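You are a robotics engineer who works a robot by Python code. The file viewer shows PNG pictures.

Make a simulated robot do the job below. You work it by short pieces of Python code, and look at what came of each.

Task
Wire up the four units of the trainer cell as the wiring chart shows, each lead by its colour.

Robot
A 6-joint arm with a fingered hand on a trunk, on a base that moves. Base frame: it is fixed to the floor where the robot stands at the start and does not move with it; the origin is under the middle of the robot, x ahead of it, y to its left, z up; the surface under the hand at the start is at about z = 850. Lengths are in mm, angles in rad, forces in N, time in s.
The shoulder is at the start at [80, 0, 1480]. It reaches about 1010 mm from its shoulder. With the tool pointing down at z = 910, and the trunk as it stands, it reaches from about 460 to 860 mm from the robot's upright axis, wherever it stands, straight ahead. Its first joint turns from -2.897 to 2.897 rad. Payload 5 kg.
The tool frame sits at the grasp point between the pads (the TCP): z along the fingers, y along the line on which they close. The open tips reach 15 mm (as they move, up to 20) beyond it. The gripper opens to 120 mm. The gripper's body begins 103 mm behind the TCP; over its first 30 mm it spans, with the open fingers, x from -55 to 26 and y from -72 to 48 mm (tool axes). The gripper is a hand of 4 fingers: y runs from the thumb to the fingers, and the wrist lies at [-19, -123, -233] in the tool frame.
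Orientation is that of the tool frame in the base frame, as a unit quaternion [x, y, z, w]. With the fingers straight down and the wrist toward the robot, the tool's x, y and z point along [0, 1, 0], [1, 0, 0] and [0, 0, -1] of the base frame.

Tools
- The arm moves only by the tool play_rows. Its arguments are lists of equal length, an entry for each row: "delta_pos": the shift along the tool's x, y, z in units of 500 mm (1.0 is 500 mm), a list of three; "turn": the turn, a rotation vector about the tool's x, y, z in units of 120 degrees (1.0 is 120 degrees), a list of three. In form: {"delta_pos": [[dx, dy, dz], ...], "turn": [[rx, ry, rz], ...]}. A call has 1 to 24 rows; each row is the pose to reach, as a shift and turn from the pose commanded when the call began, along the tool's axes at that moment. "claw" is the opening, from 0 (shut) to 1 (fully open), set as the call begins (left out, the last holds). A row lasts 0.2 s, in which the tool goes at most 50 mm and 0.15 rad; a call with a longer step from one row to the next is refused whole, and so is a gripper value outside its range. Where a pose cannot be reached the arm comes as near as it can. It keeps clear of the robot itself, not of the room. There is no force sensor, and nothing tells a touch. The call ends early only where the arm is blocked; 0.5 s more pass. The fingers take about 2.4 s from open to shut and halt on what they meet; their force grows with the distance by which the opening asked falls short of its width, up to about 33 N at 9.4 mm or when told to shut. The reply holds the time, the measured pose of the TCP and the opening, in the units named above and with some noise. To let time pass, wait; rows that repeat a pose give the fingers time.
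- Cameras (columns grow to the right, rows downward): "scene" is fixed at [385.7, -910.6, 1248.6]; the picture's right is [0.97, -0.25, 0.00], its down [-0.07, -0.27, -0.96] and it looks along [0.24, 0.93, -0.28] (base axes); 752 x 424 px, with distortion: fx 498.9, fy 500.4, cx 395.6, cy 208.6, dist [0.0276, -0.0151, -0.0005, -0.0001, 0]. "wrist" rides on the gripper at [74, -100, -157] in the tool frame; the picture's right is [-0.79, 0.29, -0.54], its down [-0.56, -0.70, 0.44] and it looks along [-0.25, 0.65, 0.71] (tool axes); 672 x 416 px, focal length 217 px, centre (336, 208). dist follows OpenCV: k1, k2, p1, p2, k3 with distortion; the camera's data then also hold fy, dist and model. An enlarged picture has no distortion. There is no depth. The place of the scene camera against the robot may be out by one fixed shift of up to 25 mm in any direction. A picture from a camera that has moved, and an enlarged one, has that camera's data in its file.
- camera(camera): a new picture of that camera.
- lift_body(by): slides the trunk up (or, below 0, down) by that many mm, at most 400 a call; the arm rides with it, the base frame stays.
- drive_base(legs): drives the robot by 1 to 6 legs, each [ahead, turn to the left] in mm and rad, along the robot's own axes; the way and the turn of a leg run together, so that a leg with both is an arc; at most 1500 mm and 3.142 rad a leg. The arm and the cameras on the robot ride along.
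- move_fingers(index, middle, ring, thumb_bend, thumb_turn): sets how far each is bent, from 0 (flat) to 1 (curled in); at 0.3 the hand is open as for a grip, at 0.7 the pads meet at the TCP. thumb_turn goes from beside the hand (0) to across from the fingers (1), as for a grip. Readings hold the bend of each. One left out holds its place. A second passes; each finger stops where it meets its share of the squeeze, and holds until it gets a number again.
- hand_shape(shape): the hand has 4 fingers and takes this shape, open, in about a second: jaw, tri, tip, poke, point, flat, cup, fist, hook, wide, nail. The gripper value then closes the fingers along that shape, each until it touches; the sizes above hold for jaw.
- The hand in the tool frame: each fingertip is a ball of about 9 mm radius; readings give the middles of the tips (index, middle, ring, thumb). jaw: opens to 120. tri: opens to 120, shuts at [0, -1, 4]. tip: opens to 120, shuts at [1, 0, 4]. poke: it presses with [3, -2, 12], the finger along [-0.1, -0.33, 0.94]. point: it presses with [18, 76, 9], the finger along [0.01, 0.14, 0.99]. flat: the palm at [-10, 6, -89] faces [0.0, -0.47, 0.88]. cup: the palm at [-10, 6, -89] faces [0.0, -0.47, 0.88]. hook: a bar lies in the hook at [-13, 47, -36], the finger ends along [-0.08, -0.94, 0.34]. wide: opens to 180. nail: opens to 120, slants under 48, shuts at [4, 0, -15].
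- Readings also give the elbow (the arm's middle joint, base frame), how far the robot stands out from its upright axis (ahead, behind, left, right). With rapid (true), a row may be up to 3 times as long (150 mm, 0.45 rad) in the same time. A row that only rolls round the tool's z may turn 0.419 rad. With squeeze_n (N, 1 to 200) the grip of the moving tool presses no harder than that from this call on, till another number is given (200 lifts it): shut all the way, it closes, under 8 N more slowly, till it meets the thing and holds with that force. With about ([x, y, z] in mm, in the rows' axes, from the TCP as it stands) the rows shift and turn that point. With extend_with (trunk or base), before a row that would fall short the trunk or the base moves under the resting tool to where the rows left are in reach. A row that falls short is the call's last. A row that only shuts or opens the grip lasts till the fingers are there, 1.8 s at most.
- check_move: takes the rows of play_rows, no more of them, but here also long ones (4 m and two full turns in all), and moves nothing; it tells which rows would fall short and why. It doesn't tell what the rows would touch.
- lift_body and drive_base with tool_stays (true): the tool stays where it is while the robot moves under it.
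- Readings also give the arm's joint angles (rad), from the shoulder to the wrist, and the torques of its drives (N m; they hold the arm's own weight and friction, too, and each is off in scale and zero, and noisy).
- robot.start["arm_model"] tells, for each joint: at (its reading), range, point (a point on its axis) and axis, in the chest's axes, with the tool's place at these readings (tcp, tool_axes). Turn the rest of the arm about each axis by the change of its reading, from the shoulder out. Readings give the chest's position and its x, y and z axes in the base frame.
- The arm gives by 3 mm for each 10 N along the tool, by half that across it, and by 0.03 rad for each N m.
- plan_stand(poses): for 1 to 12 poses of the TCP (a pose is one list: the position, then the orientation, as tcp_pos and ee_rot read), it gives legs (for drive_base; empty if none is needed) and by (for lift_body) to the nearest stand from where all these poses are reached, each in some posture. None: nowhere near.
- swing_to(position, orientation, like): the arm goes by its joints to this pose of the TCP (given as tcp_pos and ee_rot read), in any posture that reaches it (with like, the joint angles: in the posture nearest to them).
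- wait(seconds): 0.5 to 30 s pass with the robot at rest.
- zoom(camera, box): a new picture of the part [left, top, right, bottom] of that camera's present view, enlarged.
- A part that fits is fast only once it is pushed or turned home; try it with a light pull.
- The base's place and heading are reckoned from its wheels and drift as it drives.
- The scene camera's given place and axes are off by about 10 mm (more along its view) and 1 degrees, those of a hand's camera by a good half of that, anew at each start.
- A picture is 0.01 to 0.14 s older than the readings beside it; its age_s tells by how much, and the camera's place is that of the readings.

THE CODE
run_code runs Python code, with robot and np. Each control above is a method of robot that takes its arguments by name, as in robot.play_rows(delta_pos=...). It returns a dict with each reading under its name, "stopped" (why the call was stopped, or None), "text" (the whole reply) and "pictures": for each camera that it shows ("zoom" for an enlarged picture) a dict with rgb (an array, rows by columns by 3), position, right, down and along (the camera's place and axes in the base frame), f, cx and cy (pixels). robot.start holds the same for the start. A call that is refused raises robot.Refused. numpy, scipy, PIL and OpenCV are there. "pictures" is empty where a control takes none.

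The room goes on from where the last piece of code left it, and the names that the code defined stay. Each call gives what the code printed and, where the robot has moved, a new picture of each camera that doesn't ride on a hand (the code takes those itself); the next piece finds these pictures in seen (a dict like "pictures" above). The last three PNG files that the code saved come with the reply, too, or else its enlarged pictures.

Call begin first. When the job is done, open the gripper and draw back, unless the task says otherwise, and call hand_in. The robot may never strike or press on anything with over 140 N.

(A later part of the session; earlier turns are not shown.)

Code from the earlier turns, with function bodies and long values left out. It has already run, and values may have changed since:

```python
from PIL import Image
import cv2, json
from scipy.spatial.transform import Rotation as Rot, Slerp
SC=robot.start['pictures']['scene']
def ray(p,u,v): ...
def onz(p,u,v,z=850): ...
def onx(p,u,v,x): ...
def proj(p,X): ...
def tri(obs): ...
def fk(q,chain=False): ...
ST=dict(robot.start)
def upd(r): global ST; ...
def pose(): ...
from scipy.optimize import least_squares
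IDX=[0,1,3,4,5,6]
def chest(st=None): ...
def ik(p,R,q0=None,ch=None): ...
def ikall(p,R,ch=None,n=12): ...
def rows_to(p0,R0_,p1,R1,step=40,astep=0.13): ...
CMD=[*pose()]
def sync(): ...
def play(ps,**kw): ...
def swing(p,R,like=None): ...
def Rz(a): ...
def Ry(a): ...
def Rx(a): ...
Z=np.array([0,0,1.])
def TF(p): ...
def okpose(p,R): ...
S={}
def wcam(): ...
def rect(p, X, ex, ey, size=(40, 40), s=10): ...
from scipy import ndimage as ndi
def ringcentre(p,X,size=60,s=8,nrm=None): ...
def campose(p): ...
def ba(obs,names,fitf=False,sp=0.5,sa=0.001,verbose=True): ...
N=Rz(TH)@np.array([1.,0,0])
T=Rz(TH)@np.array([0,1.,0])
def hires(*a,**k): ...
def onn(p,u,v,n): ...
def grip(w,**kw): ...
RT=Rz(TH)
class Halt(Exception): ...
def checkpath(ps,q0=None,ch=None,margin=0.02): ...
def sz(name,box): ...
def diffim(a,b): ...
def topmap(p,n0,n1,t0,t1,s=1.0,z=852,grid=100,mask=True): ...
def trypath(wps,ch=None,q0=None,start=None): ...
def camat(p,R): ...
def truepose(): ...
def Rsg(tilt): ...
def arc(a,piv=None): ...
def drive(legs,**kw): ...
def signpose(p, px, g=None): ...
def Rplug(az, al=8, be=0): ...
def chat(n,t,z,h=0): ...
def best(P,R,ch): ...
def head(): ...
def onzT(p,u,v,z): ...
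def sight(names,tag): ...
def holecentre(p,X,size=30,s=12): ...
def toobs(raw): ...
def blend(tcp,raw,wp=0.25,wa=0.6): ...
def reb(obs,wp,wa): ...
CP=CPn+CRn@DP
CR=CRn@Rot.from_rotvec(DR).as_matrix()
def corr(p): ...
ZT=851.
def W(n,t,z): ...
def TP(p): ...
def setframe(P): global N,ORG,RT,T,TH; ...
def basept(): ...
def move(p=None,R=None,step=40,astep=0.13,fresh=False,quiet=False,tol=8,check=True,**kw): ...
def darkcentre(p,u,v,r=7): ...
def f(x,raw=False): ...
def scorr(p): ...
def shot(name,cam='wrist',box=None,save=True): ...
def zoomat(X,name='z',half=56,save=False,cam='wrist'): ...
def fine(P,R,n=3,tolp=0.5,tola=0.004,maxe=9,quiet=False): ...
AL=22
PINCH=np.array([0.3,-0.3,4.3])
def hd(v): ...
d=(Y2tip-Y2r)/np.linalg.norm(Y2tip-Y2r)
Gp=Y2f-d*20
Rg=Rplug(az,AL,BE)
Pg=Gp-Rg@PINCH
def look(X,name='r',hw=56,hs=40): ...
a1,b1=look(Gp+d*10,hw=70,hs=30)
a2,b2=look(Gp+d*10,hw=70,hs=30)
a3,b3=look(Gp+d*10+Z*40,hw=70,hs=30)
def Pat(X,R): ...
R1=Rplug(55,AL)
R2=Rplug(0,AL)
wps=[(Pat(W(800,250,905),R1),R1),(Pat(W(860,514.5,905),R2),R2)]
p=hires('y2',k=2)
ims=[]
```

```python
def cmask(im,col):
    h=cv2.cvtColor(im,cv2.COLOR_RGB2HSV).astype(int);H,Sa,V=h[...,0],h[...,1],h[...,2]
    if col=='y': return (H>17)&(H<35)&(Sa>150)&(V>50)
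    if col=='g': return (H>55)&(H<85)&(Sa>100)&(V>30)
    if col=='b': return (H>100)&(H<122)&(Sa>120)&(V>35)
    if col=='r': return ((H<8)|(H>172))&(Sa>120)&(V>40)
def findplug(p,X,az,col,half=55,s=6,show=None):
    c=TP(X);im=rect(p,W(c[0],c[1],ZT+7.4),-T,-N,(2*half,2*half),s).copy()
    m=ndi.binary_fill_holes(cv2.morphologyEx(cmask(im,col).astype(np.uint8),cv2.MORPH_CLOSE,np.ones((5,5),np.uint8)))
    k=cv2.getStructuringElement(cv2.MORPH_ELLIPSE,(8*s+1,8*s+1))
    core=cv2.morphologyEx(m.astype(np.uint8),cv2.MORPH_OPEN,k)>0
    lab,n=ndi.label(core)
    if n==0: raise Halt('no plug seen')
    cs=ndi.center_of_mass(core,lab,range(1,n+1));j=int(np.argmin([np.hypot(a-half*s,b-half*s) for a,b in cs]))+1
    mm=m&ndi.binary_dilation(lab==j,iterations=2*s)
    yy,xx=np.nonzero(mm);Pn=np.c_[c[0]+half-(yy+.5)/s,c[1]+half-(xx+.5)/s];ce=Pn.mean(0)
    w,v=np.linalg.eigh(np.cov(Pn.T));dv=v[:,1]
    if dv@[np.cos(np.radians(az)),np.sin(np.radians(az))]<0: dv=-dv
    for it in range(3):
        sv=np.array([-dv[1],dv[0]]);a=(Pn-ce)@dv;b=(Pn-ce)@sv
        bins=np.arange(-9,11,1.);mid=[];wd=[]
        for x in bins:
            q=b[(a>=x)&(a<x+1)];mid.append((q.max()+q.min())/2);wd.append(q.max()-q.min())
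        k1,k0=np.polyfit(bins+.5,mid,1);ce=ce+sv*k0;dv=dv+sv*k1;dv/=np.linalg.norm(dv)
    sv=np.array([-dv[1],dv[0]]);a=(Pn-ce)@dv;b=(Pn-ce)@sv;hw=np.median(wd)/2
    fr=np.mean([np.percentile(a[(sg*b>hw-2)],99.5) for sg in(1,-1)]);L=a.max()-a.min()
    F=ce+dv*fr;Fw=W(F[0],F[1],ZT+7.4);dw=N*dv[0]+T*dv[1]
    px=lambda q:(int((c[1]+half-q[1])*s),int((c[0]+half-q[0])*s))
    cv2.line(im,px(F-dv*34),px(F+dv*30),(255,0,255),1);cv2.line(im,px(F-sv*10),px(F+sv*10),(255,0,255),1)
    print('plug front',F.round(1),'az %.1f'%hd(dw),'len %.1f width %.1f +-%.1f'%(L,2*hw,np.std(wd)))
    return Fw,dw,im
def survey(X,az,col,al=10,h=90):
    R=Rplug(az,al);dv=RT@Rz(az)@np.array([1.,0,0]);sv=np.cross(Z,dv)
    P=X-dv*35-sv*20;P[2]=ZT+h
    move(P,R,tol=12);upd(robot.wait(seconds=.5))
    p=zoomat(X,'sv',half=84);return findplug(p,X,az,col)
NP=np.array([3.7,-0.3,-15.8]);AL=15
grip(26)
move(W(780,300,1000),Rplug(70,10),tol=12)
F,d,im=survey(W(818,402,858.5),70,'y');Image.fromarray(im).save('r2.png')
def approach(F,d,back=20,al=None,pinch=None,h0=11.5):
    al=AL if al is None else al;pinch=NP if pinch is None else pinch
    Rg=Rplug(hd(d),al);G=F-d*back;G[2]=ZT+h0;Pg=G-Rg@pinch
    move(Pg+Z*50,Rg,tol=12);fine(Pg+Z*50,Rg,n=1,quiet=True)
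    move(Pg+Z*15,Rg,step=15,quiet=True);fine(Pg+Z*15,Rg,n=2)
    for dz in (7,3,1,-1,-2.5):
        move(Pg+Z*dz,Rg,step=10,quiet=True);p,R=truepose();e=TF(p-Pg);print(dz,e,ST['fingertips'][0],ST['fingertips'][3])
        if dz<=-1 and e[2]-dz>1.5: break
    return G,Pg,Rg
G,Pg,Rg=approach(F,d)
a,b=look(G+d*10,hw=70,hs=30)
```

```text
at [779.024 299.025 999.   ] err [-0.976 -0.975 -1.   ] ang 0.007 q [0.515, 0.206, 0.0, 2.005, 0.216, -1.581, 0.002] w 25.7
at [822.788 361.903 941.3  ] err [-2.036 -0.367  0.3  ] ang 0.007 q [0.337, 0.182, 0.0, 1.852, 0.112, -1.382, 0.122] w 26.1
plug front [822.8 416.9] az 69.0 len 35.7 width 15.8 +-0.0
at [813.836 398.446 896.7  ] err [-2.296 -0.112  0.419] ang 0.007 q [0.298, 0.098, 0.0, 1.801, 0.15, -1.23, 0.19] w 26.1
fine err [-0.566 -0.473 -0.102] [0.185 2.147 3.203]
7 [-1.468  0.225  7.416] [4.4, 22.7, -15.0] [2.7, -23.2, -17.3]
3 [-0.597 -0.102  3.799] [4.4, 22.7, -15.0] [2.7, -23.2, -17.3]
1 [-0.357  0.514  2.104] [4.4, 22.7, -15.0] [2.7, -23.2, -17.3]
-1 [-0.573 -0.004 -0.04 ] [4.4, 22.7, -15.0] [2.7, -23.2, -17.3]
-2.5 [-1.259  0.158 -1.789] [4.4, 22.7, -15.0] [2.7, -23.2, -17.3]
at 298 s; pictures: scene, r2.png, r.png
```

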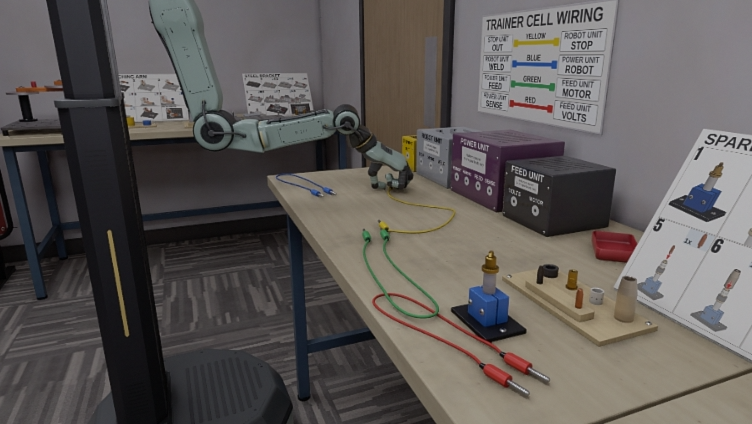

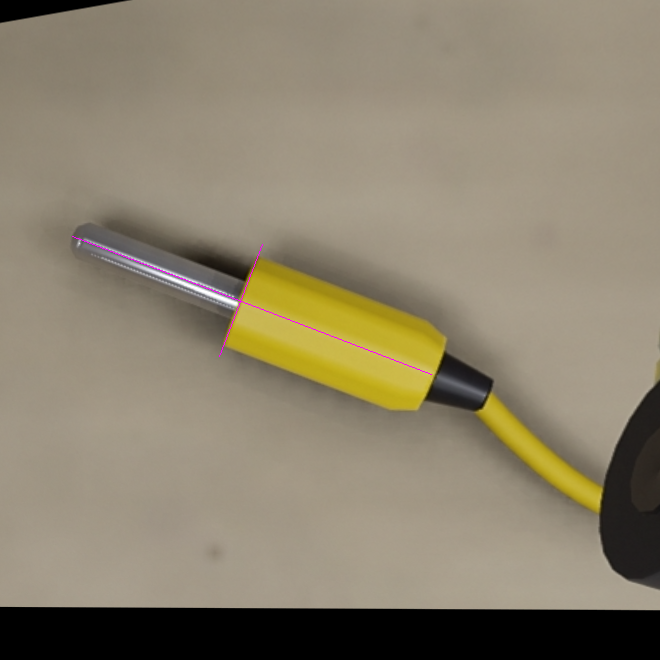

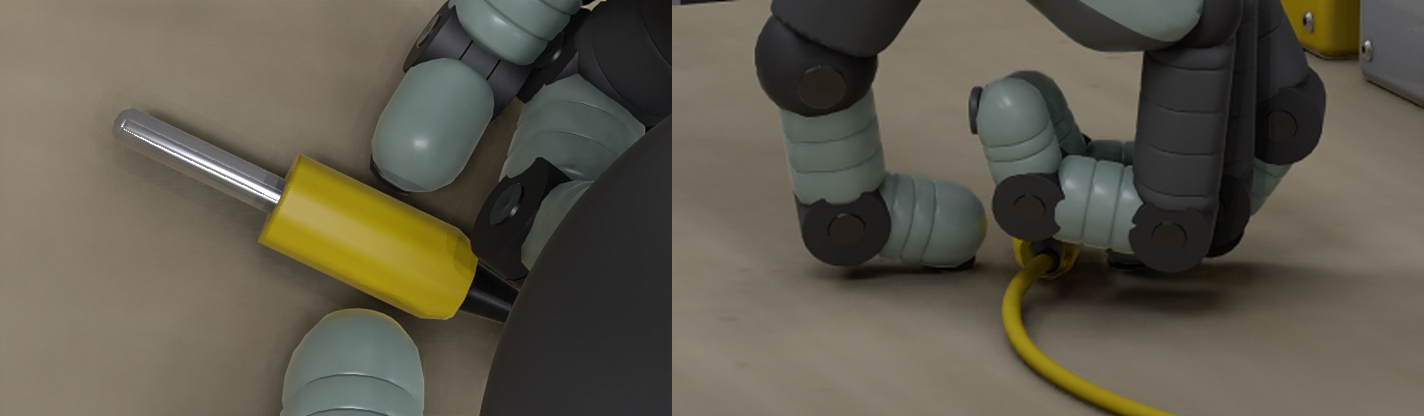

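```python
for dz in (-3.5,-4.5,-5.5):
    move(Pg+Z*dz,Rg,step=10,quiet=True);p,R=truepose();e=TF(p-Pg);print(dz,e,ST['fingertips'],ST['joint torques'])
    if e[2]-dz>2: break
zc=e[2]
a0_,b0_=look(G+d*10,hw=70,hs=30)
move(Pg+Z*(zc-1.2),Rg,quiet=True)
grip(0,squeeze_n=5);upd(robot.wait(seconds=.7));print(ST['grip_width'],ST['fingertips'],TF(pose()[0]-Pg))
a1,b1=look(G+d*10,hw=70,hs=30)
move(Pg+Z*10,Rg,step=6,quiet=True);print(ST['grip_width'],ST['fingertips'])
a2,b2=look(G+d*10+Z*12,hw=70,hs=30)
upd(robot.wait(seconds=8));print(ST['grip_width'],ST['fingertips'])
a3,b3=look(G+d*10+Z*12,hw=70,hs=30)
Image.fromarray(np.vstack([np.hstack([a['rgb'],b['rgb'][:416]]) for a,b in ((a0_,b0_),(a1,b1),(a2,b2),(a3,b3))])).save('r.png')
```

```text
-3.5 [-0.449  1.167 -2.931] [[4.4, 22.7, -15.0], [-10.4, -3.7, -54.9], [-33.2, -9.2, -65.3], [2.7, -23.2, -17.3]] [-1.45, 12.59, 0.46, 8.3, 0.14, 1.2, 0.28]
-4.5 [-0.44   1.163 -3.125] [[4.4, 22.7, -15.0], [-10.4, -3.7, -54.9], [-33.2, -9.2, -65.3], [2.7, -23.2, -17.3]] [-1.21, 11.0, 0.73, 7.07, -0.01, 1.29, 0.31]
-5.5 [-0.571  0.947 -3.322] [[4.4, 22.7, -15.0], [-10.4, -3.7, -54.9], [-33.2, -9.2, -65.3], [2.7, -23.2, -17.3]] [-0.89, 10.4, -0.17, 7.35, -0.13, 0.65, 0.2]
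11.9 [[4.7, 13.3, -14.7], [-11.4, -4.0, -61.3], [-32.7, -8.0, -70.1], [3.0, -17.9, -17.3]] [-0.709  0.356 -3.181]
9.5 [[5.2, 13.0, -14.1], [-10.9, -4.0, -63.5], [-33.1, -7.2, -72.6], [3.0, -17.9, -17.3]]
9.5 [[5.2, 13.0, -14.1], [-10.9, -4.0, -63.5], [-33.1, -7.2, -72.6], [3.0, -17.9, -17.3]]
at 310 s; pictures: scene, r.png
```

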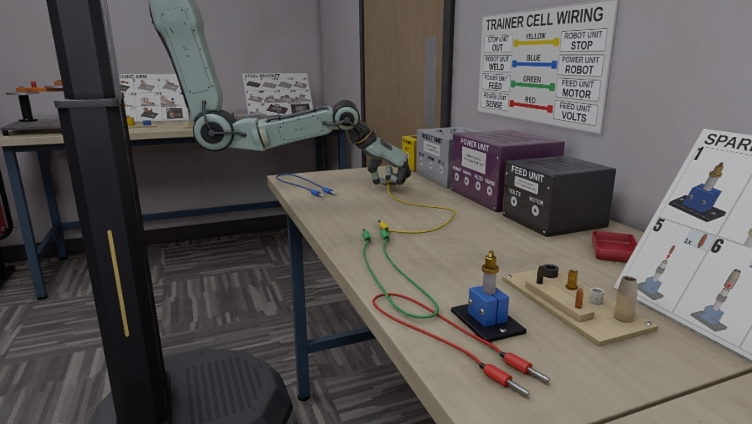

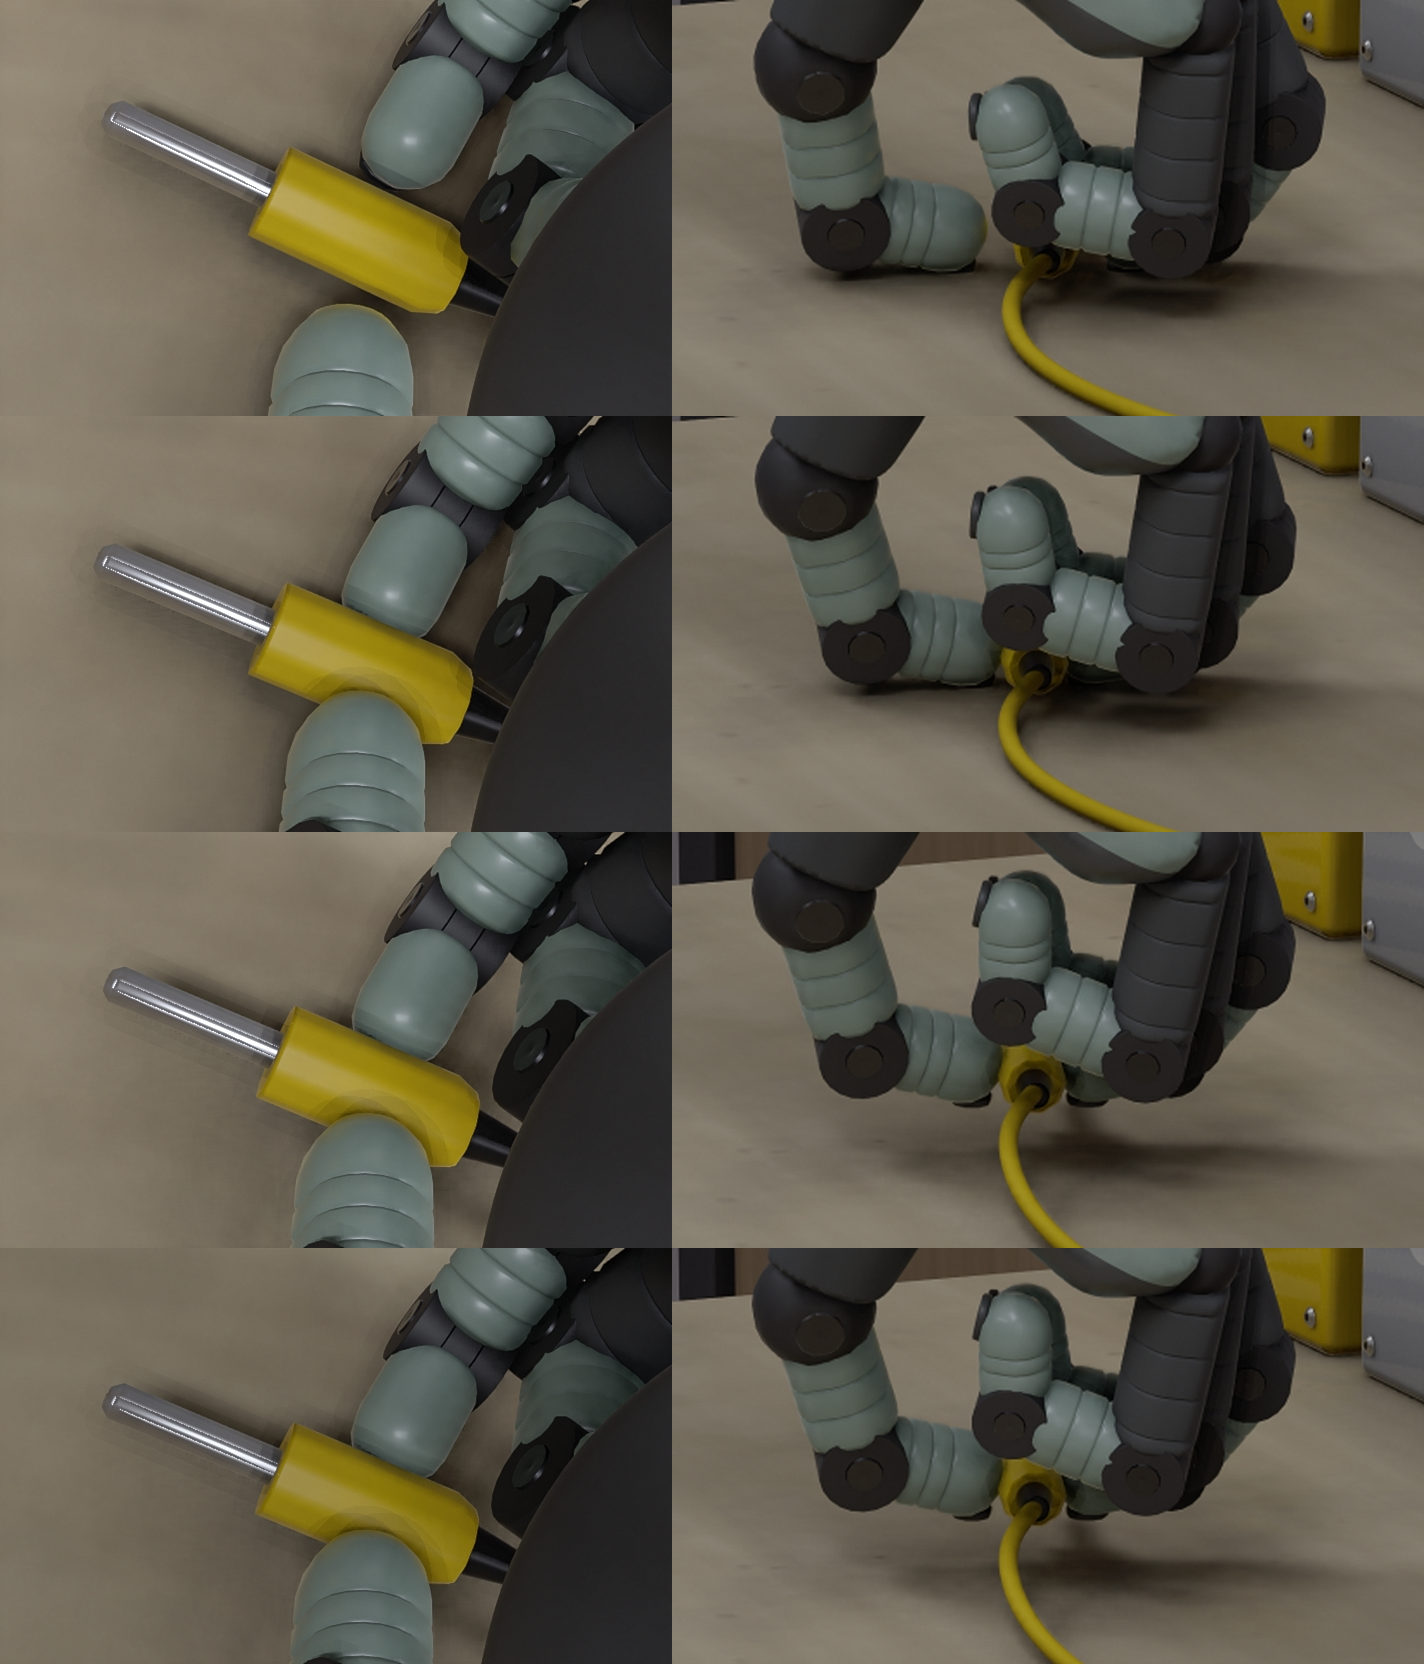

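```python
NP=np.array([4.0,-2.3,-15.8])
def Pat(X,R): return np.array(X,float)-R@NP
move(CMD[0]+Z*30,step=8,quiet=True)
R2=Rplug(0,AL);P2=Pat(W(890,514.5,902),R2)
print(trypath([(P2,R2)]))
move(P2,R2,step=15,astep=.07,tol=10);fine(P2,R2,n=2);print(ST['grip_width'],ST['fingertips'])
a,b=look(W(935,514.5,902),hw=70,hs=24)
```

```text
(True, array([-0.253,  0.466,  0.   ,  1.237, -0.691, -1.643,  1.869]))
at [890.14  514.163 884.8  ] err [-0.085  1.963 -0.903] ang 0.006 q [-0.258, 0.464, 0.0, 1.243, -0.696, -1.649, 1.868] w 8.5
fine err [-0.145 -1.411  0.623] [ 2.229 -1.533  2.176]
8.5 [[5.0, 11.7, -13.9], [-11.0, -4.0, -63.0], [-32.8, -6.9, -71.3], [3.7, -18.3, -15.4]]
at 316 s; pictures: scene, r.png
```

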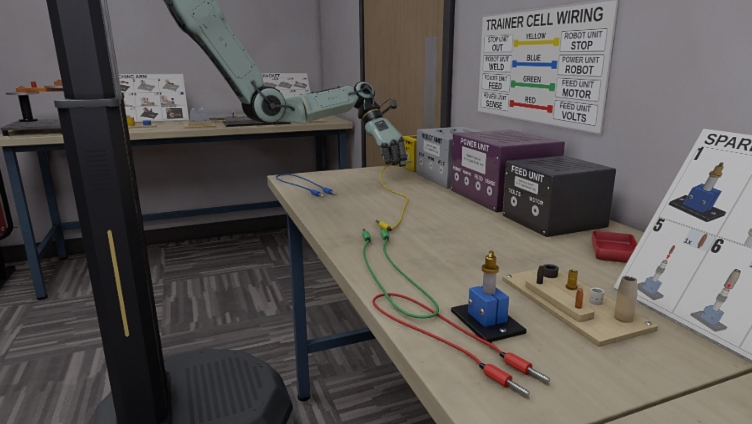

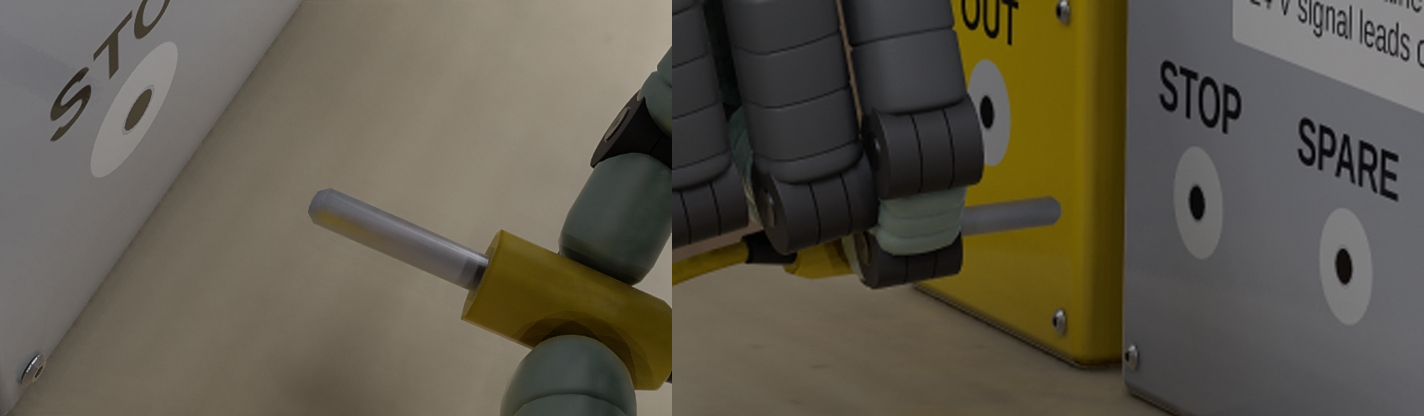

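```python
def samp(im,uv):
    uv=np.asarray(uv,np.float32).reshape(1,-1,2)
    return cv2.remap(im,uv[...,0]-.5,uv[...,1]-.5,cv2.INTER_LINEAR,borderMode=cv2.BORDER_REPLICATE)[0]
def mpts(p,tip,d,segs):
    # silhouette points of the model: (kind, s behind the tip, radius, side)
    out=[]
    for kind,s_,r,sg in segs:
        X=tip-d*s_
        if kind=='side':
            v=X-p['position'];sv=np.cross(d,v);sv/=np.linalg.norm(sv);Y=X+sv*r*sg;nv=sv*sg
        else: Y=X;nv=d
        a=proj(p,Y);b=proj(p,Y+nv*.1);n=(b-a);sc=np.linalg.norm(n)*10;out.append((a,n/np.linalg.norm(n),sc))
    return out
SEGW=[('side',s_,3.0,sg) for s_ in np.arange(3,26,2.) for sg in(1,-1)]+[('side',s_,7.6,sg) for s_ in np.arange(32,39,1.5) for sg in(1,-1)]+[('end',-0.2,0,1)]*4
SEGS=[('side',s_,3.0,sg) for s_ in np.arange(3,20,1.5) for sg in(1,-1)]+[('end',-0.2,0,1)]*4
def fitpin(views,tip,d,rngs=(2.5,1.5,1.0,.7),pinch=None,draw=True):
    tip=tip.copy();d=d.copy()
    ims=[cv2.GaussianBlur(cv2.cvtColor(p['rgb'].astype(np.float32)/255,cv2.COLOR_RGB2Lab),(0,0),1.0)*np.array([1,2.5,2.5],np.float32) for p,_ in views]
    for rng in rngs:
        tg=[]
        for (p,segs),im in zip(views,ims):
            for sgm,(a,n,sc) in zip(segs,mpts(p,tip,d,segs)):
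                ts=np.arange(-rng*sc-2,rng*sc+2.01,.25);pr=samp(im,a+ts[:,None]*n)
                gr=np.linalg.norm(pr[8:]-pr[:-8],axis=1);tt=ts[4:-4]
                # the outermost strong edge
                pk=[i for i in range(1,len(gr)-1) if gr[i]>=gr[i-1] and gr[i]>=gr[i+1] and gr[i]>max(2.0,.4*gr.max())]
                if not pk: continue
                i=max(pk,key=lambda i:gr[i]*np.exp(-(tt[i]/(rng*sc))**2));tg.append((p,sgm,a+tt[i]*n))
        e1=np.cross(d,Z);e1/=np.linalg.norm(e1);e2=np.cross(e1,d)
        def un(x):
            dd=d+e1*x[3]/30+e2*x[4]/30;return tip+x[:3],dd/np.linalg.norm(dd)
        def f(x):
            t_,d_=un(x);res=[]
            for p,sgm,q in tg:
                (a,n,sc),=mpts(p,t_,d_,[sgm]);res.append((q-a)@n/sc/.15)
            if pinch is not None:
                v=pinch-t_;res+=list((v-d_*(v@d_))/1.2)
            return np.r_[res,x/5]
        s=least_squares(f,np.zeros(5),loss='cauchy');tip,d=un(s.x)
    outs=[]
    for p,segs in views:
        c=proj(p,tip-d*15);k=3;x0,y0=int(c[0]-110),int(c[1]-65)
        if p['f']<3000: k=2;x0,y0=int(c[0]-165),int(c[1]-97.5)
        M=np.array([[k,0,-(x0-.5)*k-.5],[0,k,-(y0-.5)*k-.5]],float);im=cv2.warpAffine(np.clip(p['rgb']*1.4,0,255).astype(np.uint8),M,(660,390),flags=cv2.INTER_CUBIC)
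        for pp,sgm,q in tg:
            if pp is p: cv2.circle(im,(int((q[0]-x0)*k),int((q[1]-y0)*k)),2,(0,255,0),-1)
        for a,n,sc in mpts(p,tip,d,segs): cv2.circle(im,(int((a[0]-x0)*k),int((a[1]-y0)*k)),1,(255,0,0),-1)
        outs.append(im)
    print('tip',TP(tip),'yaw %.1f pitch %.1f'%(hd(d),np.degrees(np.arcsin(d[2]))),'med res mm %.2f'%(np.median(np.abs(s.fun[:len(tg)]))*.15),len(tg))
    return tip,d,np.hstack(outs)
tip0,e=tri([(a,313,203),(b,388,209)]);print(TP(tip0),e)
hw_,e=tri([(a,138,110),(b,525,202)]);print('hole',TP(hw_),e,proj(a,S['STOP']),proj(b,S['STOP']))
tp,tR=a['tool'];pin=tp+tR@NP;d0=(tip0-pin)/np.linalg.norm(tip0-pin)
tip,d,im=fitpin([(a,SEGW),(b,SEGS)],tip0,d0,pinch=pin);Image.fromarray(im).save('r.png')
print('in tool',tR.T@(tip-tp),tR.T@d,'pinch off',(lambda v:(v@d,tR.T@(v-d*(v@d))))(pin-tip))
```

```text
[938.756 516.202 901.808] [0.1225938160803472, 0.12259381607996252]
hole [970.327 514.241 901.495] [0.2322807675347461, 0.23228076753469043] [139.556 114.247] [524.137 202.746]
tip [938.563 515.872 901.755] yaw 2.8 pitch 1.8 med res mm 0.09 66
in tool [50.836 -5.008 -2.248] [ 0.972 -0.046  0.23 ] pinch off (np.float64(-48.77077483275412), array([ 0.576,  0.447, -2.346]))
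at 316 s; pictures: r.png
```

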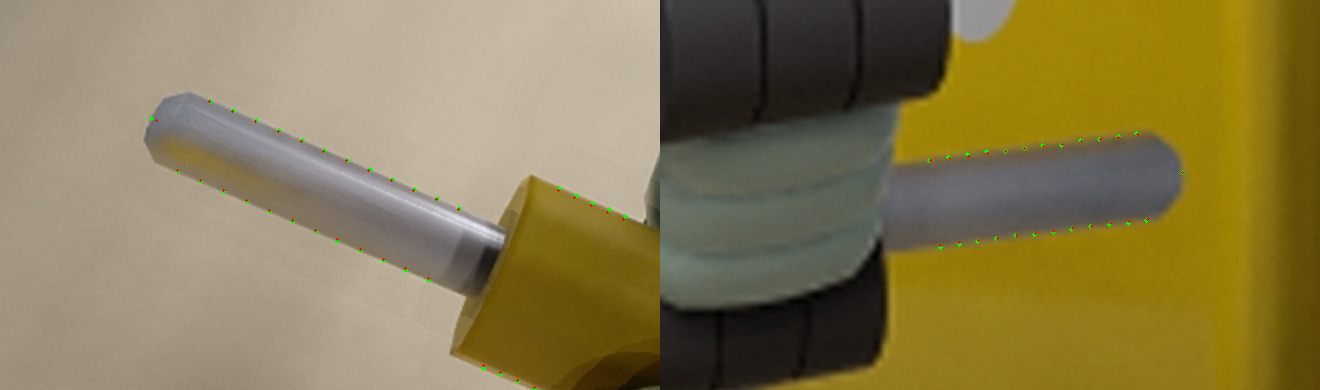

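```python
TIPT=tR.T@(tip-tp);DT=tR.T@d
def aligned(R):
    dv=R@DT;ax=np.cross(dv,N);return Rot.from_rotvec(ax/max(np.linalg.norm(ax),1e-9)*np.arcsin(np.linalg.norm(ax))).as_matrix()@R
def tippose(H,depth,R): return H+N*depth-R@TIPT
H=S['STOP'].copy();RI=aligned(tR)
move(tippose(H,-15,RI),RI,step=8,astep=.03);fine(tippose(H,-15,RI),RI,n=2)
move(tippose(H,-6,RI),RI,step=5)
def measure(H,hw=56,hs=20,fit=True):
    upd(robot.wait(seconds=.5))
    tp,tR=pose();X=tp+tR@TIPT
    a=zoomat(X-N*8,'lw',half=hw);b=zoomat(X-N*5,'ls',half=hs,cam='scene')
    tp,tR=a['tool'];tip=tp+tR@TIPT;d=tR@DT
    print('predicted tip - hole',TF(tip-H),'yaw %.1f pitch %.1f'%(hd(d),np.degrees(np.arcsin(d[2]))))
    ims=[]
    for p in (a,b):
        im=np.clip(p['rgb'][:416]*1.3,0,255).astype(np.uint8)
        for an in np.arange(0,360,30): 
            u,v=proj(p,H+3.7*(T*np.cos(np.radians(an))+Z*np.sin(np.radians(an))));cv2.circle(im,(int(u),int(v)),1,(255,0,0),-1)
        for q,n,sc in mpts(p,tip,d,SEGS[::1]): cv2.circle(im,(int(q[0]),int(q[1])),1,(0,255,0),-1)
        ims.append(im)
    Image.fromarray(np.hstack(ims)).save('r.png')
    return a,b,tip,d
a,b,tip,d=measure(H)
tip,d,im=fitpin([(a,SEGW),(b,SEGS)],tip,d,rngs=(1.5,1,.7));Image.fromarray(im).save('r2.png')
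```

```text
at [906.178 510.532 888.3  ] err [ 0.283 -1.272  0.987] ang 0.004 q [-0.241, 0.548, 0.0, 1.114, -0.682, -1.66, 1.904] w 8.5
fine err [-0.365  0.558 -0.252] [-1.39   2.456  7.176]
at [915.016 512.132 886.4  ] err [ 0.12   0.328 -0.913] ang 0.008 q [-0.239, 0.572, 0.0, 1.07, -0.681, -1.637, 1.909] w 8.5
predicted tip - hole [-6.061  0.969 -0.905] yaw 0.4 pitch -0.2
tip [965.029 515.238 900.129] yaw -0.1 pitch -0.2 med res mm 0.09 63
at 319 s; pictures: scene, r.png, r2.png
```

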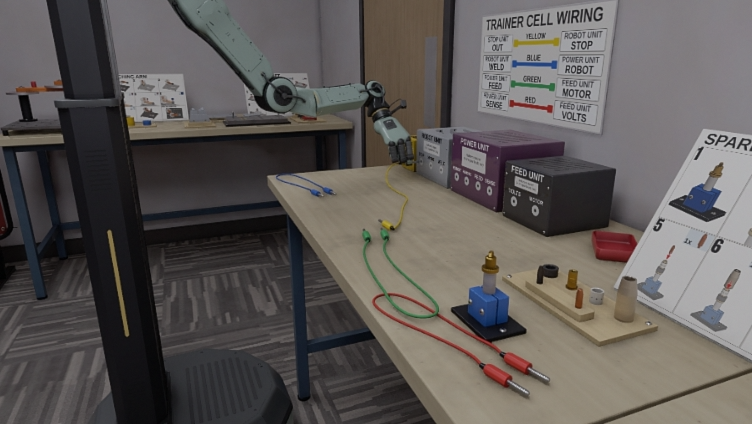

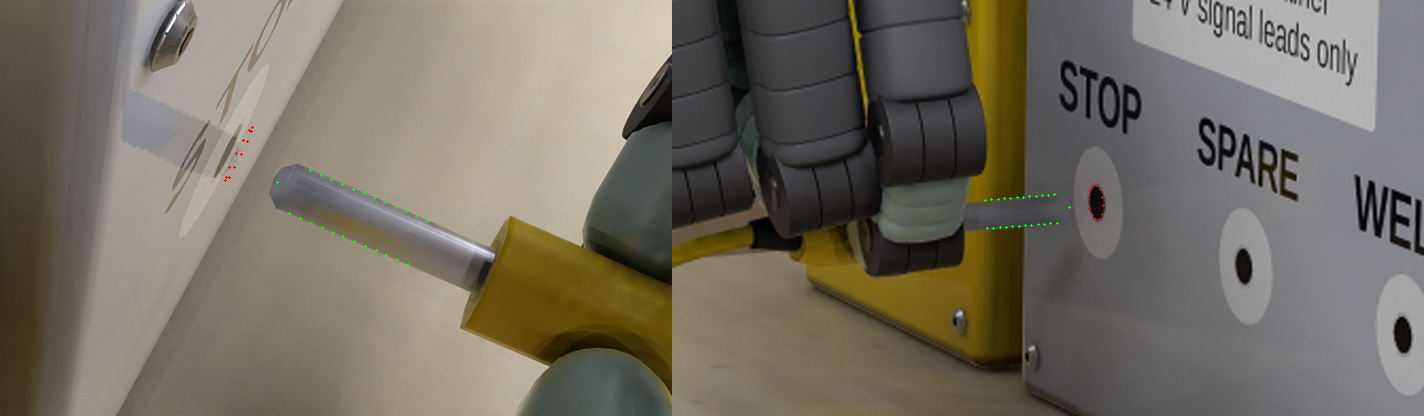

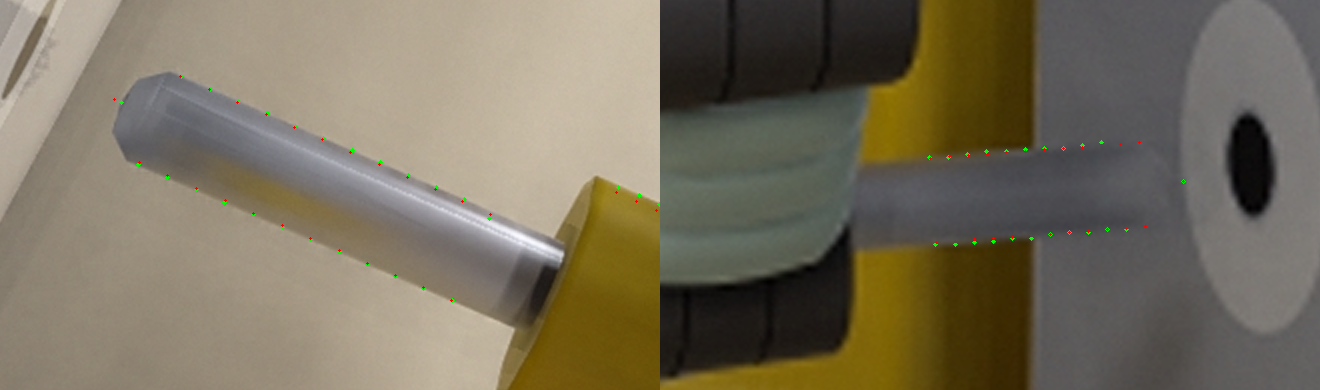

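```python
def rel(dn=0,dt=0,dz=0,step=3,**kw):
    return move(CMD[0]+N*dn+T*dt+Z*dz,step=step,quiet=True,check=False,tol=15,**kw)
rel(3,-0.5,1.0);print(TF(truepose()[0]+truepose()[1]@TIPT-H))
rel(9,0,0,step=2)
a,b,tip,d=measure(H);print(ST['fingertips'],TF(pose()[0]-CMD[0]))
```

```text
[-3.543 -1.022  0.621]
predicted tip - hole [5.933 0.279 1.048] yaw 0.4 pitch -0.2
[[4.4, 12.9, -14.3], [-11.0, -4.0, -63.0], [-32.8, -6.9, -71.3], [3.4, -17.5, -15.4]] [-0.444  0.216  0.087]
at 322 s; pictures: scene, r.png
```

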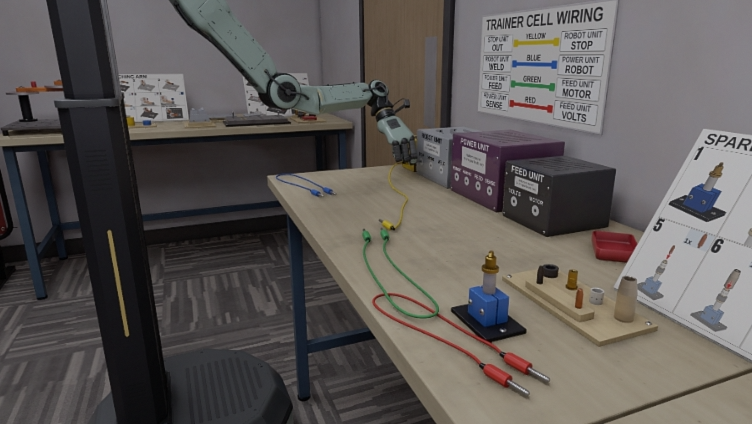

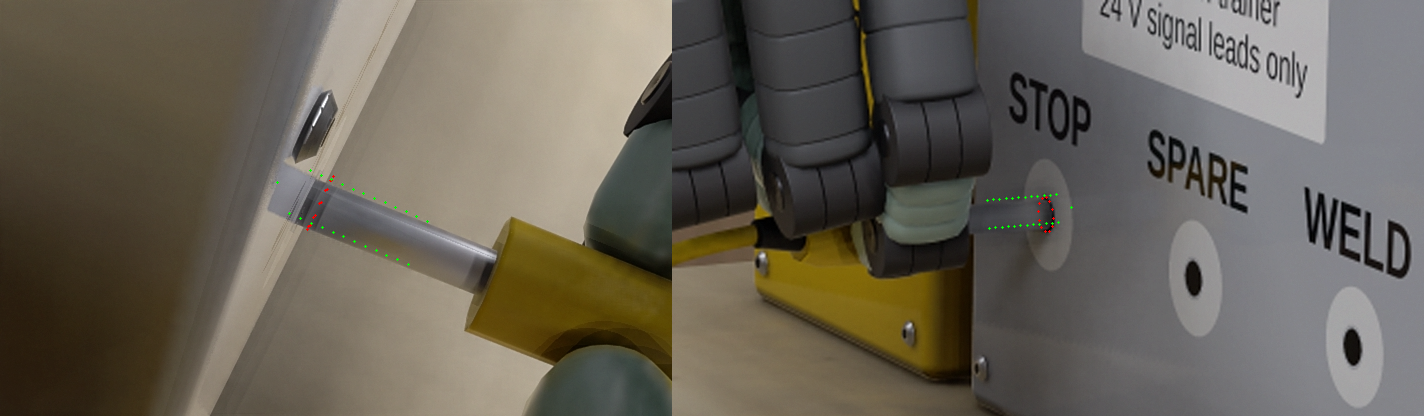

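```python
def toolcam(p):
    q=dict(p);q['position']=CP.copy();q['right'],q['down'],q['along']=CR.T;return q
def frontpos(col):
    # place of the body's front along the pin's axis in the hand (mm behind the nominal front), by the wrist picture
    tp,tR=pose();p=zoomat(tp+tR@(TIPT-DT*30),'fw',half=56);q=toolcam(p)
    F=TIPT-DT*30;v=F-CP;sv=np.cross(DT,v);sv/=np.linalg.norm(sv)
    im=rect(q,F,-DT,sv,(50,24),8);m=cmask(im,col)
    out=[]
    for r0 in (int((12-6.3)*8),int((12+5.3)*8)):
        pr=m[r0:r0+8].mean(0)>.5;lab,n=ndi.label(pr)
        runs=[np.nonzero(lab==k)[0] for k in range(1,n+1)];runs=[r for r in runs if len(r)>30]
        out.append(runs[0][0]/8-25 if runs else np.nan)
    return np.array(out),p
def state(H,col):
    tp,tR=truepose();f,p=frontpos(col)
    e=TF(tp+tR@TIPT-H);lag=TF(pose()[0]-CMD[0])
    print('tip',e.round(1),'lag',lag.round(1),'front',f.round(1),'w',ST['grip_width'],ST['fingertips'][0],ST['fingertips'][3]);return e,lag,f,p
e,lag,f0,p=state(H,'y')
rel(4,0,-.7,step=2)
for k in range(6):
    e,lag,f,p=state(H,'y')
    if np.nanmean(f-f0)>1.5 or lag[0]<-2.5 or e[0]>24: break
    rel(4,step=2)
a,b,tip,d=measure(H,hs=30)
```

```text
tip [5.9 0.3 1. ] lag [-0.4  0.2  0.1] front [-0.1  0.2] w 9.2 [4.4, 12.9, -14.3] [3.4, -17.5, -15.4]
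tip [ 9.2 -0.2  0.1] lag [-1.  -0.1  0.2] front [0.  0.2] w 9.2 [4.4, 12.9, -14.3] [3.4, -17.5, -15.4]
tip [12.5  0.2 -0.1] lag [-1.7  0.2 -0.2] front [0.8 1. ] w 9.3 [4.4, 12.9, -14.3] [1.6, -16.7, -17.0]
tip [15.4 -1.1  0.2] lag [-2.9 -1.7  0.3] front [1.9 2.4] w 8.6 [5.5, 11.4, -14.5] [3.1, -16.7, -17.1]
predicted tip - hole [15.835 -0.951 -0.288] yaw 0.4 pitch -0.2
at 326 s; pictures: scene, r.png
```

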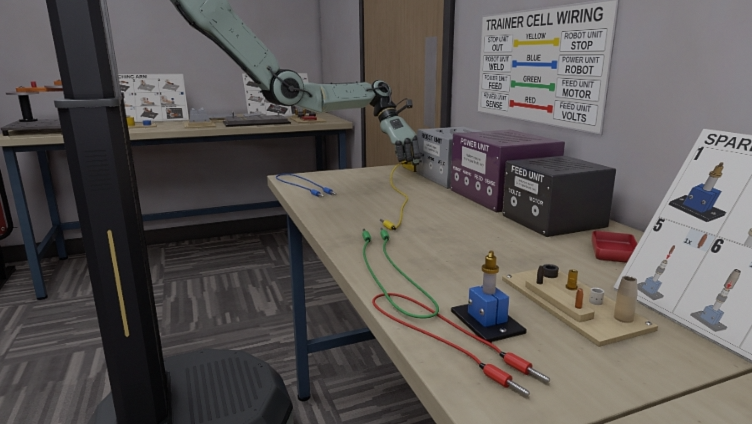

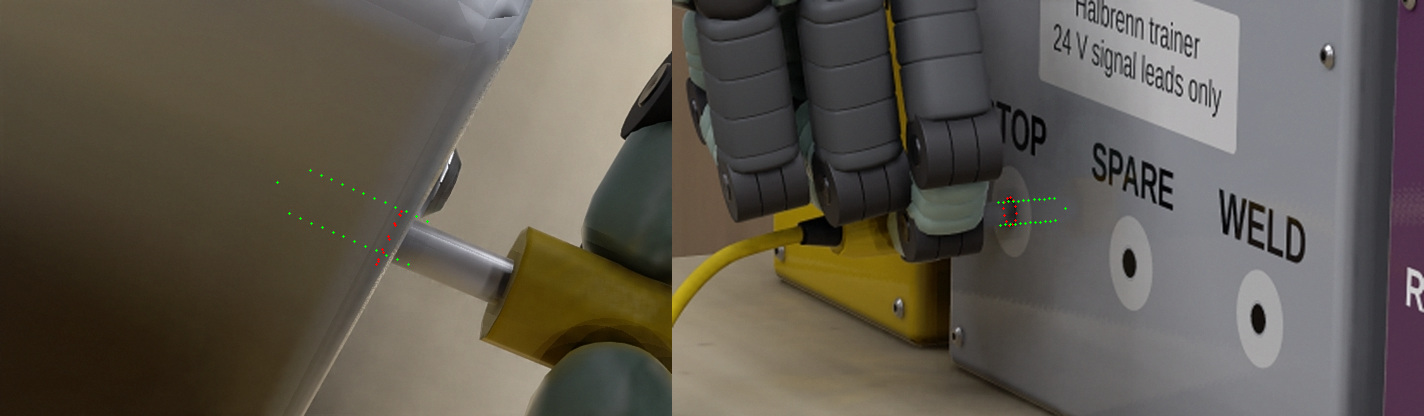

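```python
grip(0,squeeze_n=25)
e,lag,f1,p=state(H,'y')
for k in range(6):
    rel(3,step=1.5)
    e,lag,f,p=state(H,'y')
    if np.nanmean(f-f1)>3.5 or lag[0]<-6 or e[0]>31: break
a,b,tip,d=measure(H,hs=30);print(ST['joint torques'])
```

```text
tip [16.2 -0.6 -0.2] lag [-1.8 -0.9 -0.3] front [2.4 2.6] w 7.6 [5.2, 10.5, -15.1] [3.6, -16.1, -16.7]
tip [18.3  0.2 -0.4] lag [-2.8  0.3 -0.7] front [2.4 2.5] w 7.5 [5.2, 10.5, -15.1] [3.6, -16.1, -16.7]
tip [20.7  0.1 -0.1] lag [-3.2  0.3 -0.3] front [2.5 2.6] w 7.2 [5.2, 10.5, -15.1] [3.6, -16.1, -16.7]
tip [23.1  0.1 -0.8] lag [-4.2  0.  -1.1] front [4.4 3.1] w 7.3 [5.2, 10.5, -15.1] [3.6, -16.1, -16.7]
tip [23.7 -0.7 -0.5] lag [-6.5 -0.8 -0.5] front [6.5 3.6] w 7.2 [5.2, 10.5, -15.1] [1.8, -16.9, -17.3]
predicted tip - hole [23.74  -0.725 -0.56 ] yaw 0.3 pitch -0.2
[0.75, 26.96, -0.06, 9.49, -2.12, 2.94, 0.6]
at 330 s; pictures: scene, r.png
```

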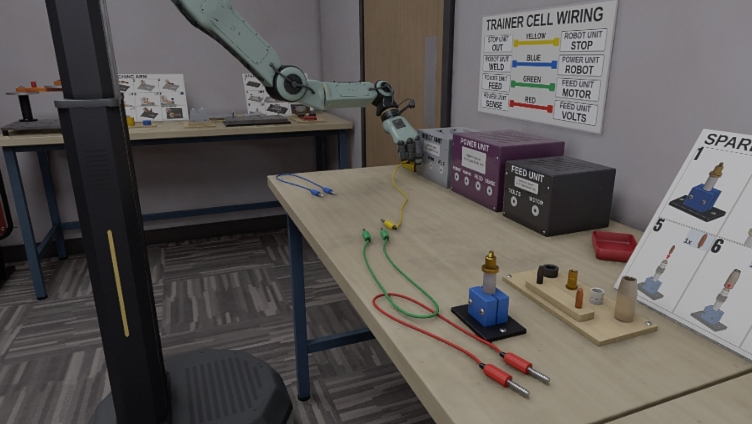

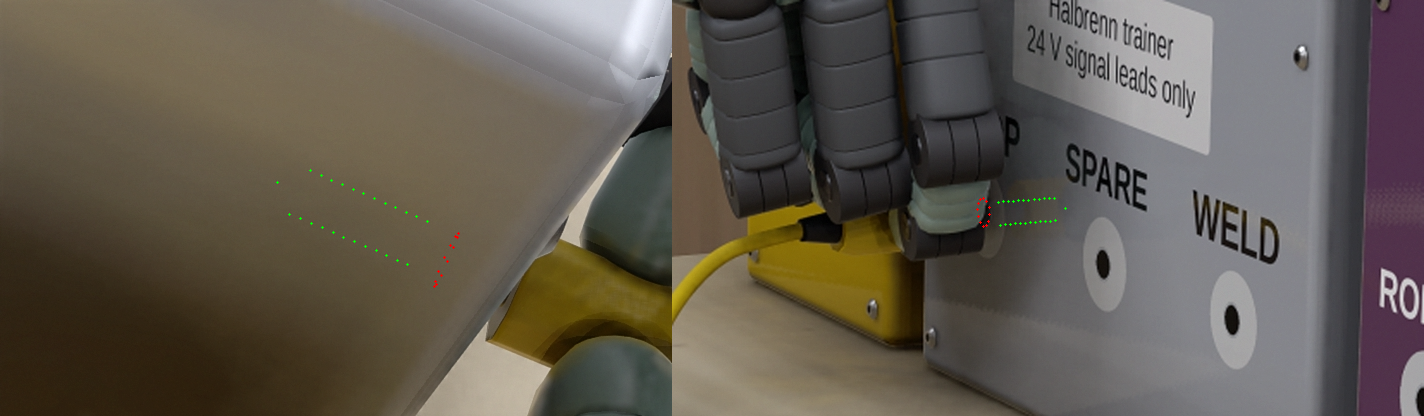

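```python
def jac(q):
    q=np.array(q,float);p0,_=fk(q);J=[]
    for i in IDX:
        q2=q.copy();q2[i]+=1e-4;J.append((fk(q2)[0]-p0)/1e-4/1000)
    return np.array(J)@chest()[1].T
def force(tau0):
    J=jac(ST['joint angles']);dt=(np.array(ST['joint torques'])-tau0)[IDX];w=1/np.array([.8,1.2,.8,.3,.3,.15])
    return TF(np.linalg.lstsq(J*w[:,None],dt*w,rcond=None)[0])
print(jac(ST['joint angles'])@N)
tauA=np.array(ST['joint torques'])
BX=[395,150,445,178.2]
ims=[sz('x',BX)]
for k in range(4):
    rel(2,step=1)
    e,lag,f,p=state(H,'y');print('   extra force',force(tauA).round(1),ST['joint torques'])
    ims.append(sz('x',BX))
    if lag[0]<-13 or e[0]>34: break
Image.fromarray(np.hstack([ims[-1],diffim(ims[0],ims[-1])])).save('r.png')
```

```text
[ 0.031  0.54   0.257 -0.058  0.246  0.038]
tip [26.8 -0.1 -0.3] lag [-5.3 -0.4 -0. ] front [11.8  nan] w 7.4 [5.2, 10.5, -15.1] [3.2, -15.5, -16.6]
   extra force [-3.6  1.1  3.2] [-0.33, 27.69, 1.59, 9.23, -2.13, 2.17, 0.66]
tip [30.3 -0.3  0.5] lag [-4.1 -0.6  1.1] front [15.5  nan] w 7.4 [5.2, 10.5, -15.1] [3.2, -15.5, -16.6]
   extra force [-3.4  0.3  2. ] [0.78, 26.93, 0.11, 9.39, -1.88, 2.05, 0.67]
tip [30.  -0.8 -1.2] lag [-6.  -1.3 -1.3] front [17.5  nan] w 7.7 [5.2, 10.5, -15.1] [3.2, -15.5, -16.6]
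   extra force [-3.4  0.2  1.1] [0.4, 25.66, -0.2, 9.05, -2.04, 2.12, 0.56]
tip [32.5 -0.1 -0. ] lag [-5.9  0.4 -0.1] front [20.9  nan] w 7.7 [5.2, 10.5, -15.1] [3.2, -15.5, -16.6]
   extra force [-3.3  0.9  1.8] [0.18, 26.82, 1.25, 9.26, -1.85, 2.17, 0.62]
at 333 s; pictures: scene, r.png
```

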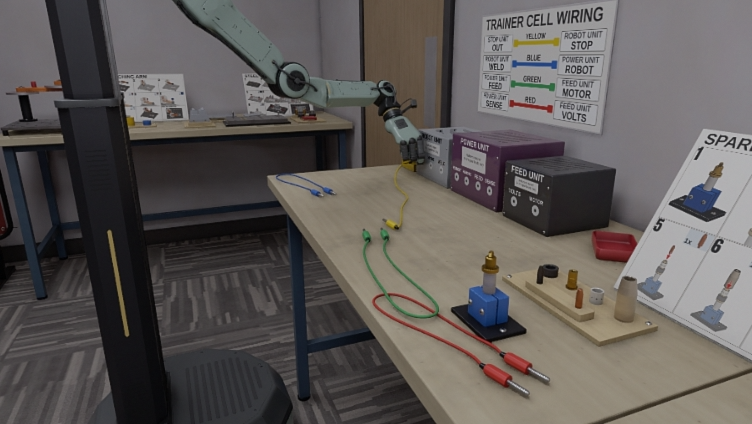

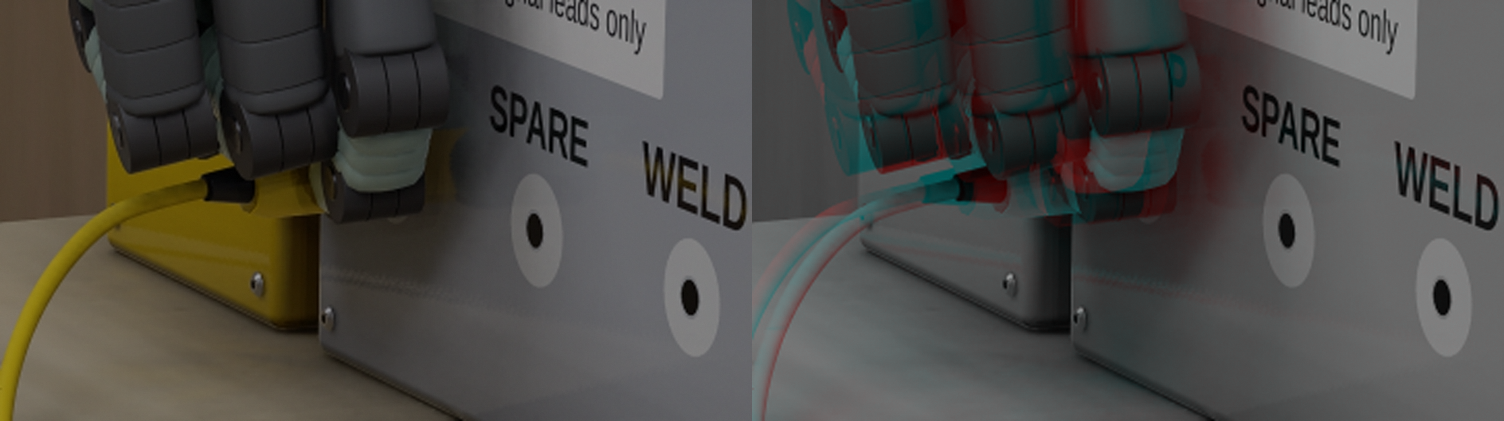

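```python
def state2(H):
    tp,tR=truepose();e=TF(tp+tR@TIPT-H);lag=TF(pose()[0]-CMD[0])
    print('tip',e.round(1),'lag',lag.round(1),'w',ST['grip_width'],'tau',ST['joint torques'][4:6]);return e,lag
for k in range(5):
    rel(2,step=1);e,lag=state2(H);ims.append(sz('x',BX))
    if lag[0]<-11 or e[0]>38: break
rel(lag[0]*.85,step=2);e,lag=state2(H)
grip(26,squeeze_n=200);upd(robot.wait(seconds=.5));print(ST['grip_width'])
move(CMD[0]+Z*25-N*6,step=8,quiet=True,tol=12)
move(CMD[0]+Z*25-N*50,step=20,tol=12)
upd(robot.wait(seconds=.5))
a,b=look(H-N*15,hw=56,hs=24)
```

```text
tip [33.5  0.1 -0.6] lag [-6.7  0.1 -0.5] w 7.8 tau [-1.88, 2.35]
tip [33.9  0.1 -0.3] lag [-8.2  0.1 -0.3] w 7.7 tau [-2.24, 2.96]
tip [36.  -0.6  0.1] lag [-8.  -0.2 -0.1] w 7.1 tau [-2.46, 3.3]
tip [36.8 -0.6  0.2] lag [-9.5 -0.2 -0.1] w 7.1 tau [-2.25, 3.64]
tip [38.2  0.2  0.2] lag [-9.5  0.8 -0.2] w 7.4 tau [-2.57, 3.86]
tip [36.7  0.1  0.7] lag [-3.5 -0.2  0.4] w 6.7 tau [-1.88, 1.39]
27.5
at [904.74  511.052 936.6  ] err [-0.092 -0.252 -1.013] ang 0.006 q [-0.243, 0.548, 0.0, 1.262, -0.696, -1.768, 1.806] w 27.5
at 342 s; pictures: scene, r.png
```

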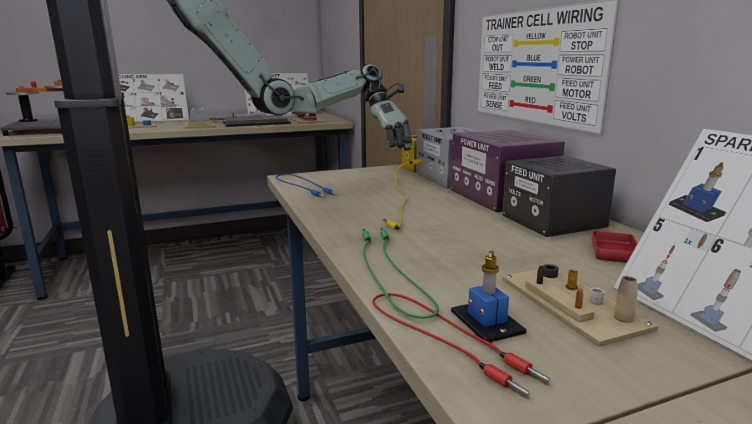

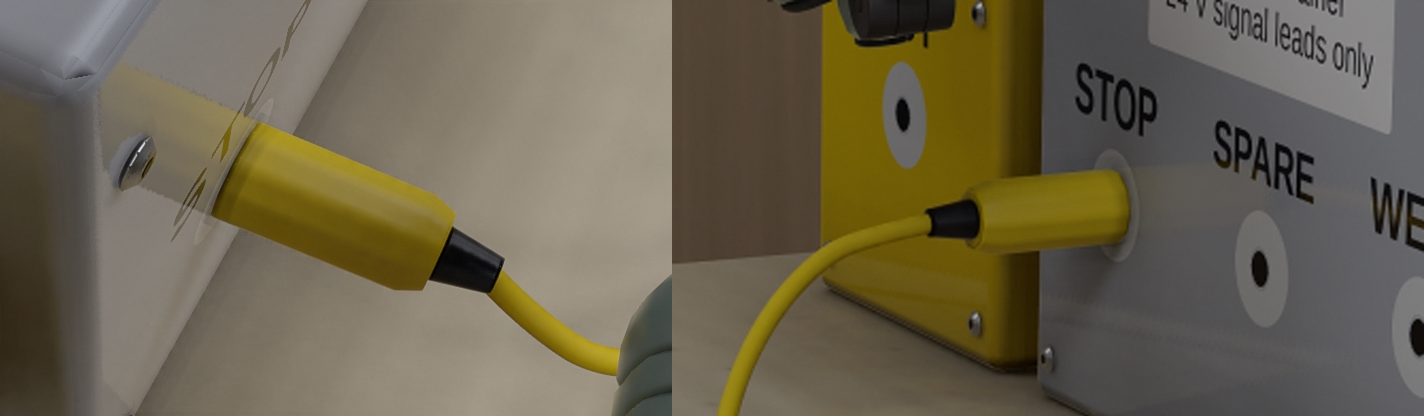

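```python
SCn=scorr(dict(SC));X=onz(SCn,391,224,858.5);print(TP(X))
move(W(830,420,1000),Rplug(40,10),tol=12)
move(W(730,20,1010),Rplug(90,5),tol=12);upd(robot.wait(seconds=.5))
p=hires('y3',k=2,box=(0,0,336,416))
Image.fromarray(topmap(p,500,1000,-100,550,s=1.6,z=858.5,grid=50)).save('r.png')
```

```text
[680.751  75.238 858.5  ]
at [830.213 418.529 998.7  ] err [ 0.213 -1.471 -1.3  ] ang 0.006 q [0.042, 0.232, 0.0, 1.963, -0.375, -1.623, 0.784] w 27.4
at [ 730.114   20.909 1008.3  ] err [ 0.114  0.909 -1.7  ] ang 0.009 q [1.016, 0.635, 0.0, 1.34, 0.578, -1.635, -0.817] w 27.4
at 347 s; pictures: scene, y3.png, r.png
```

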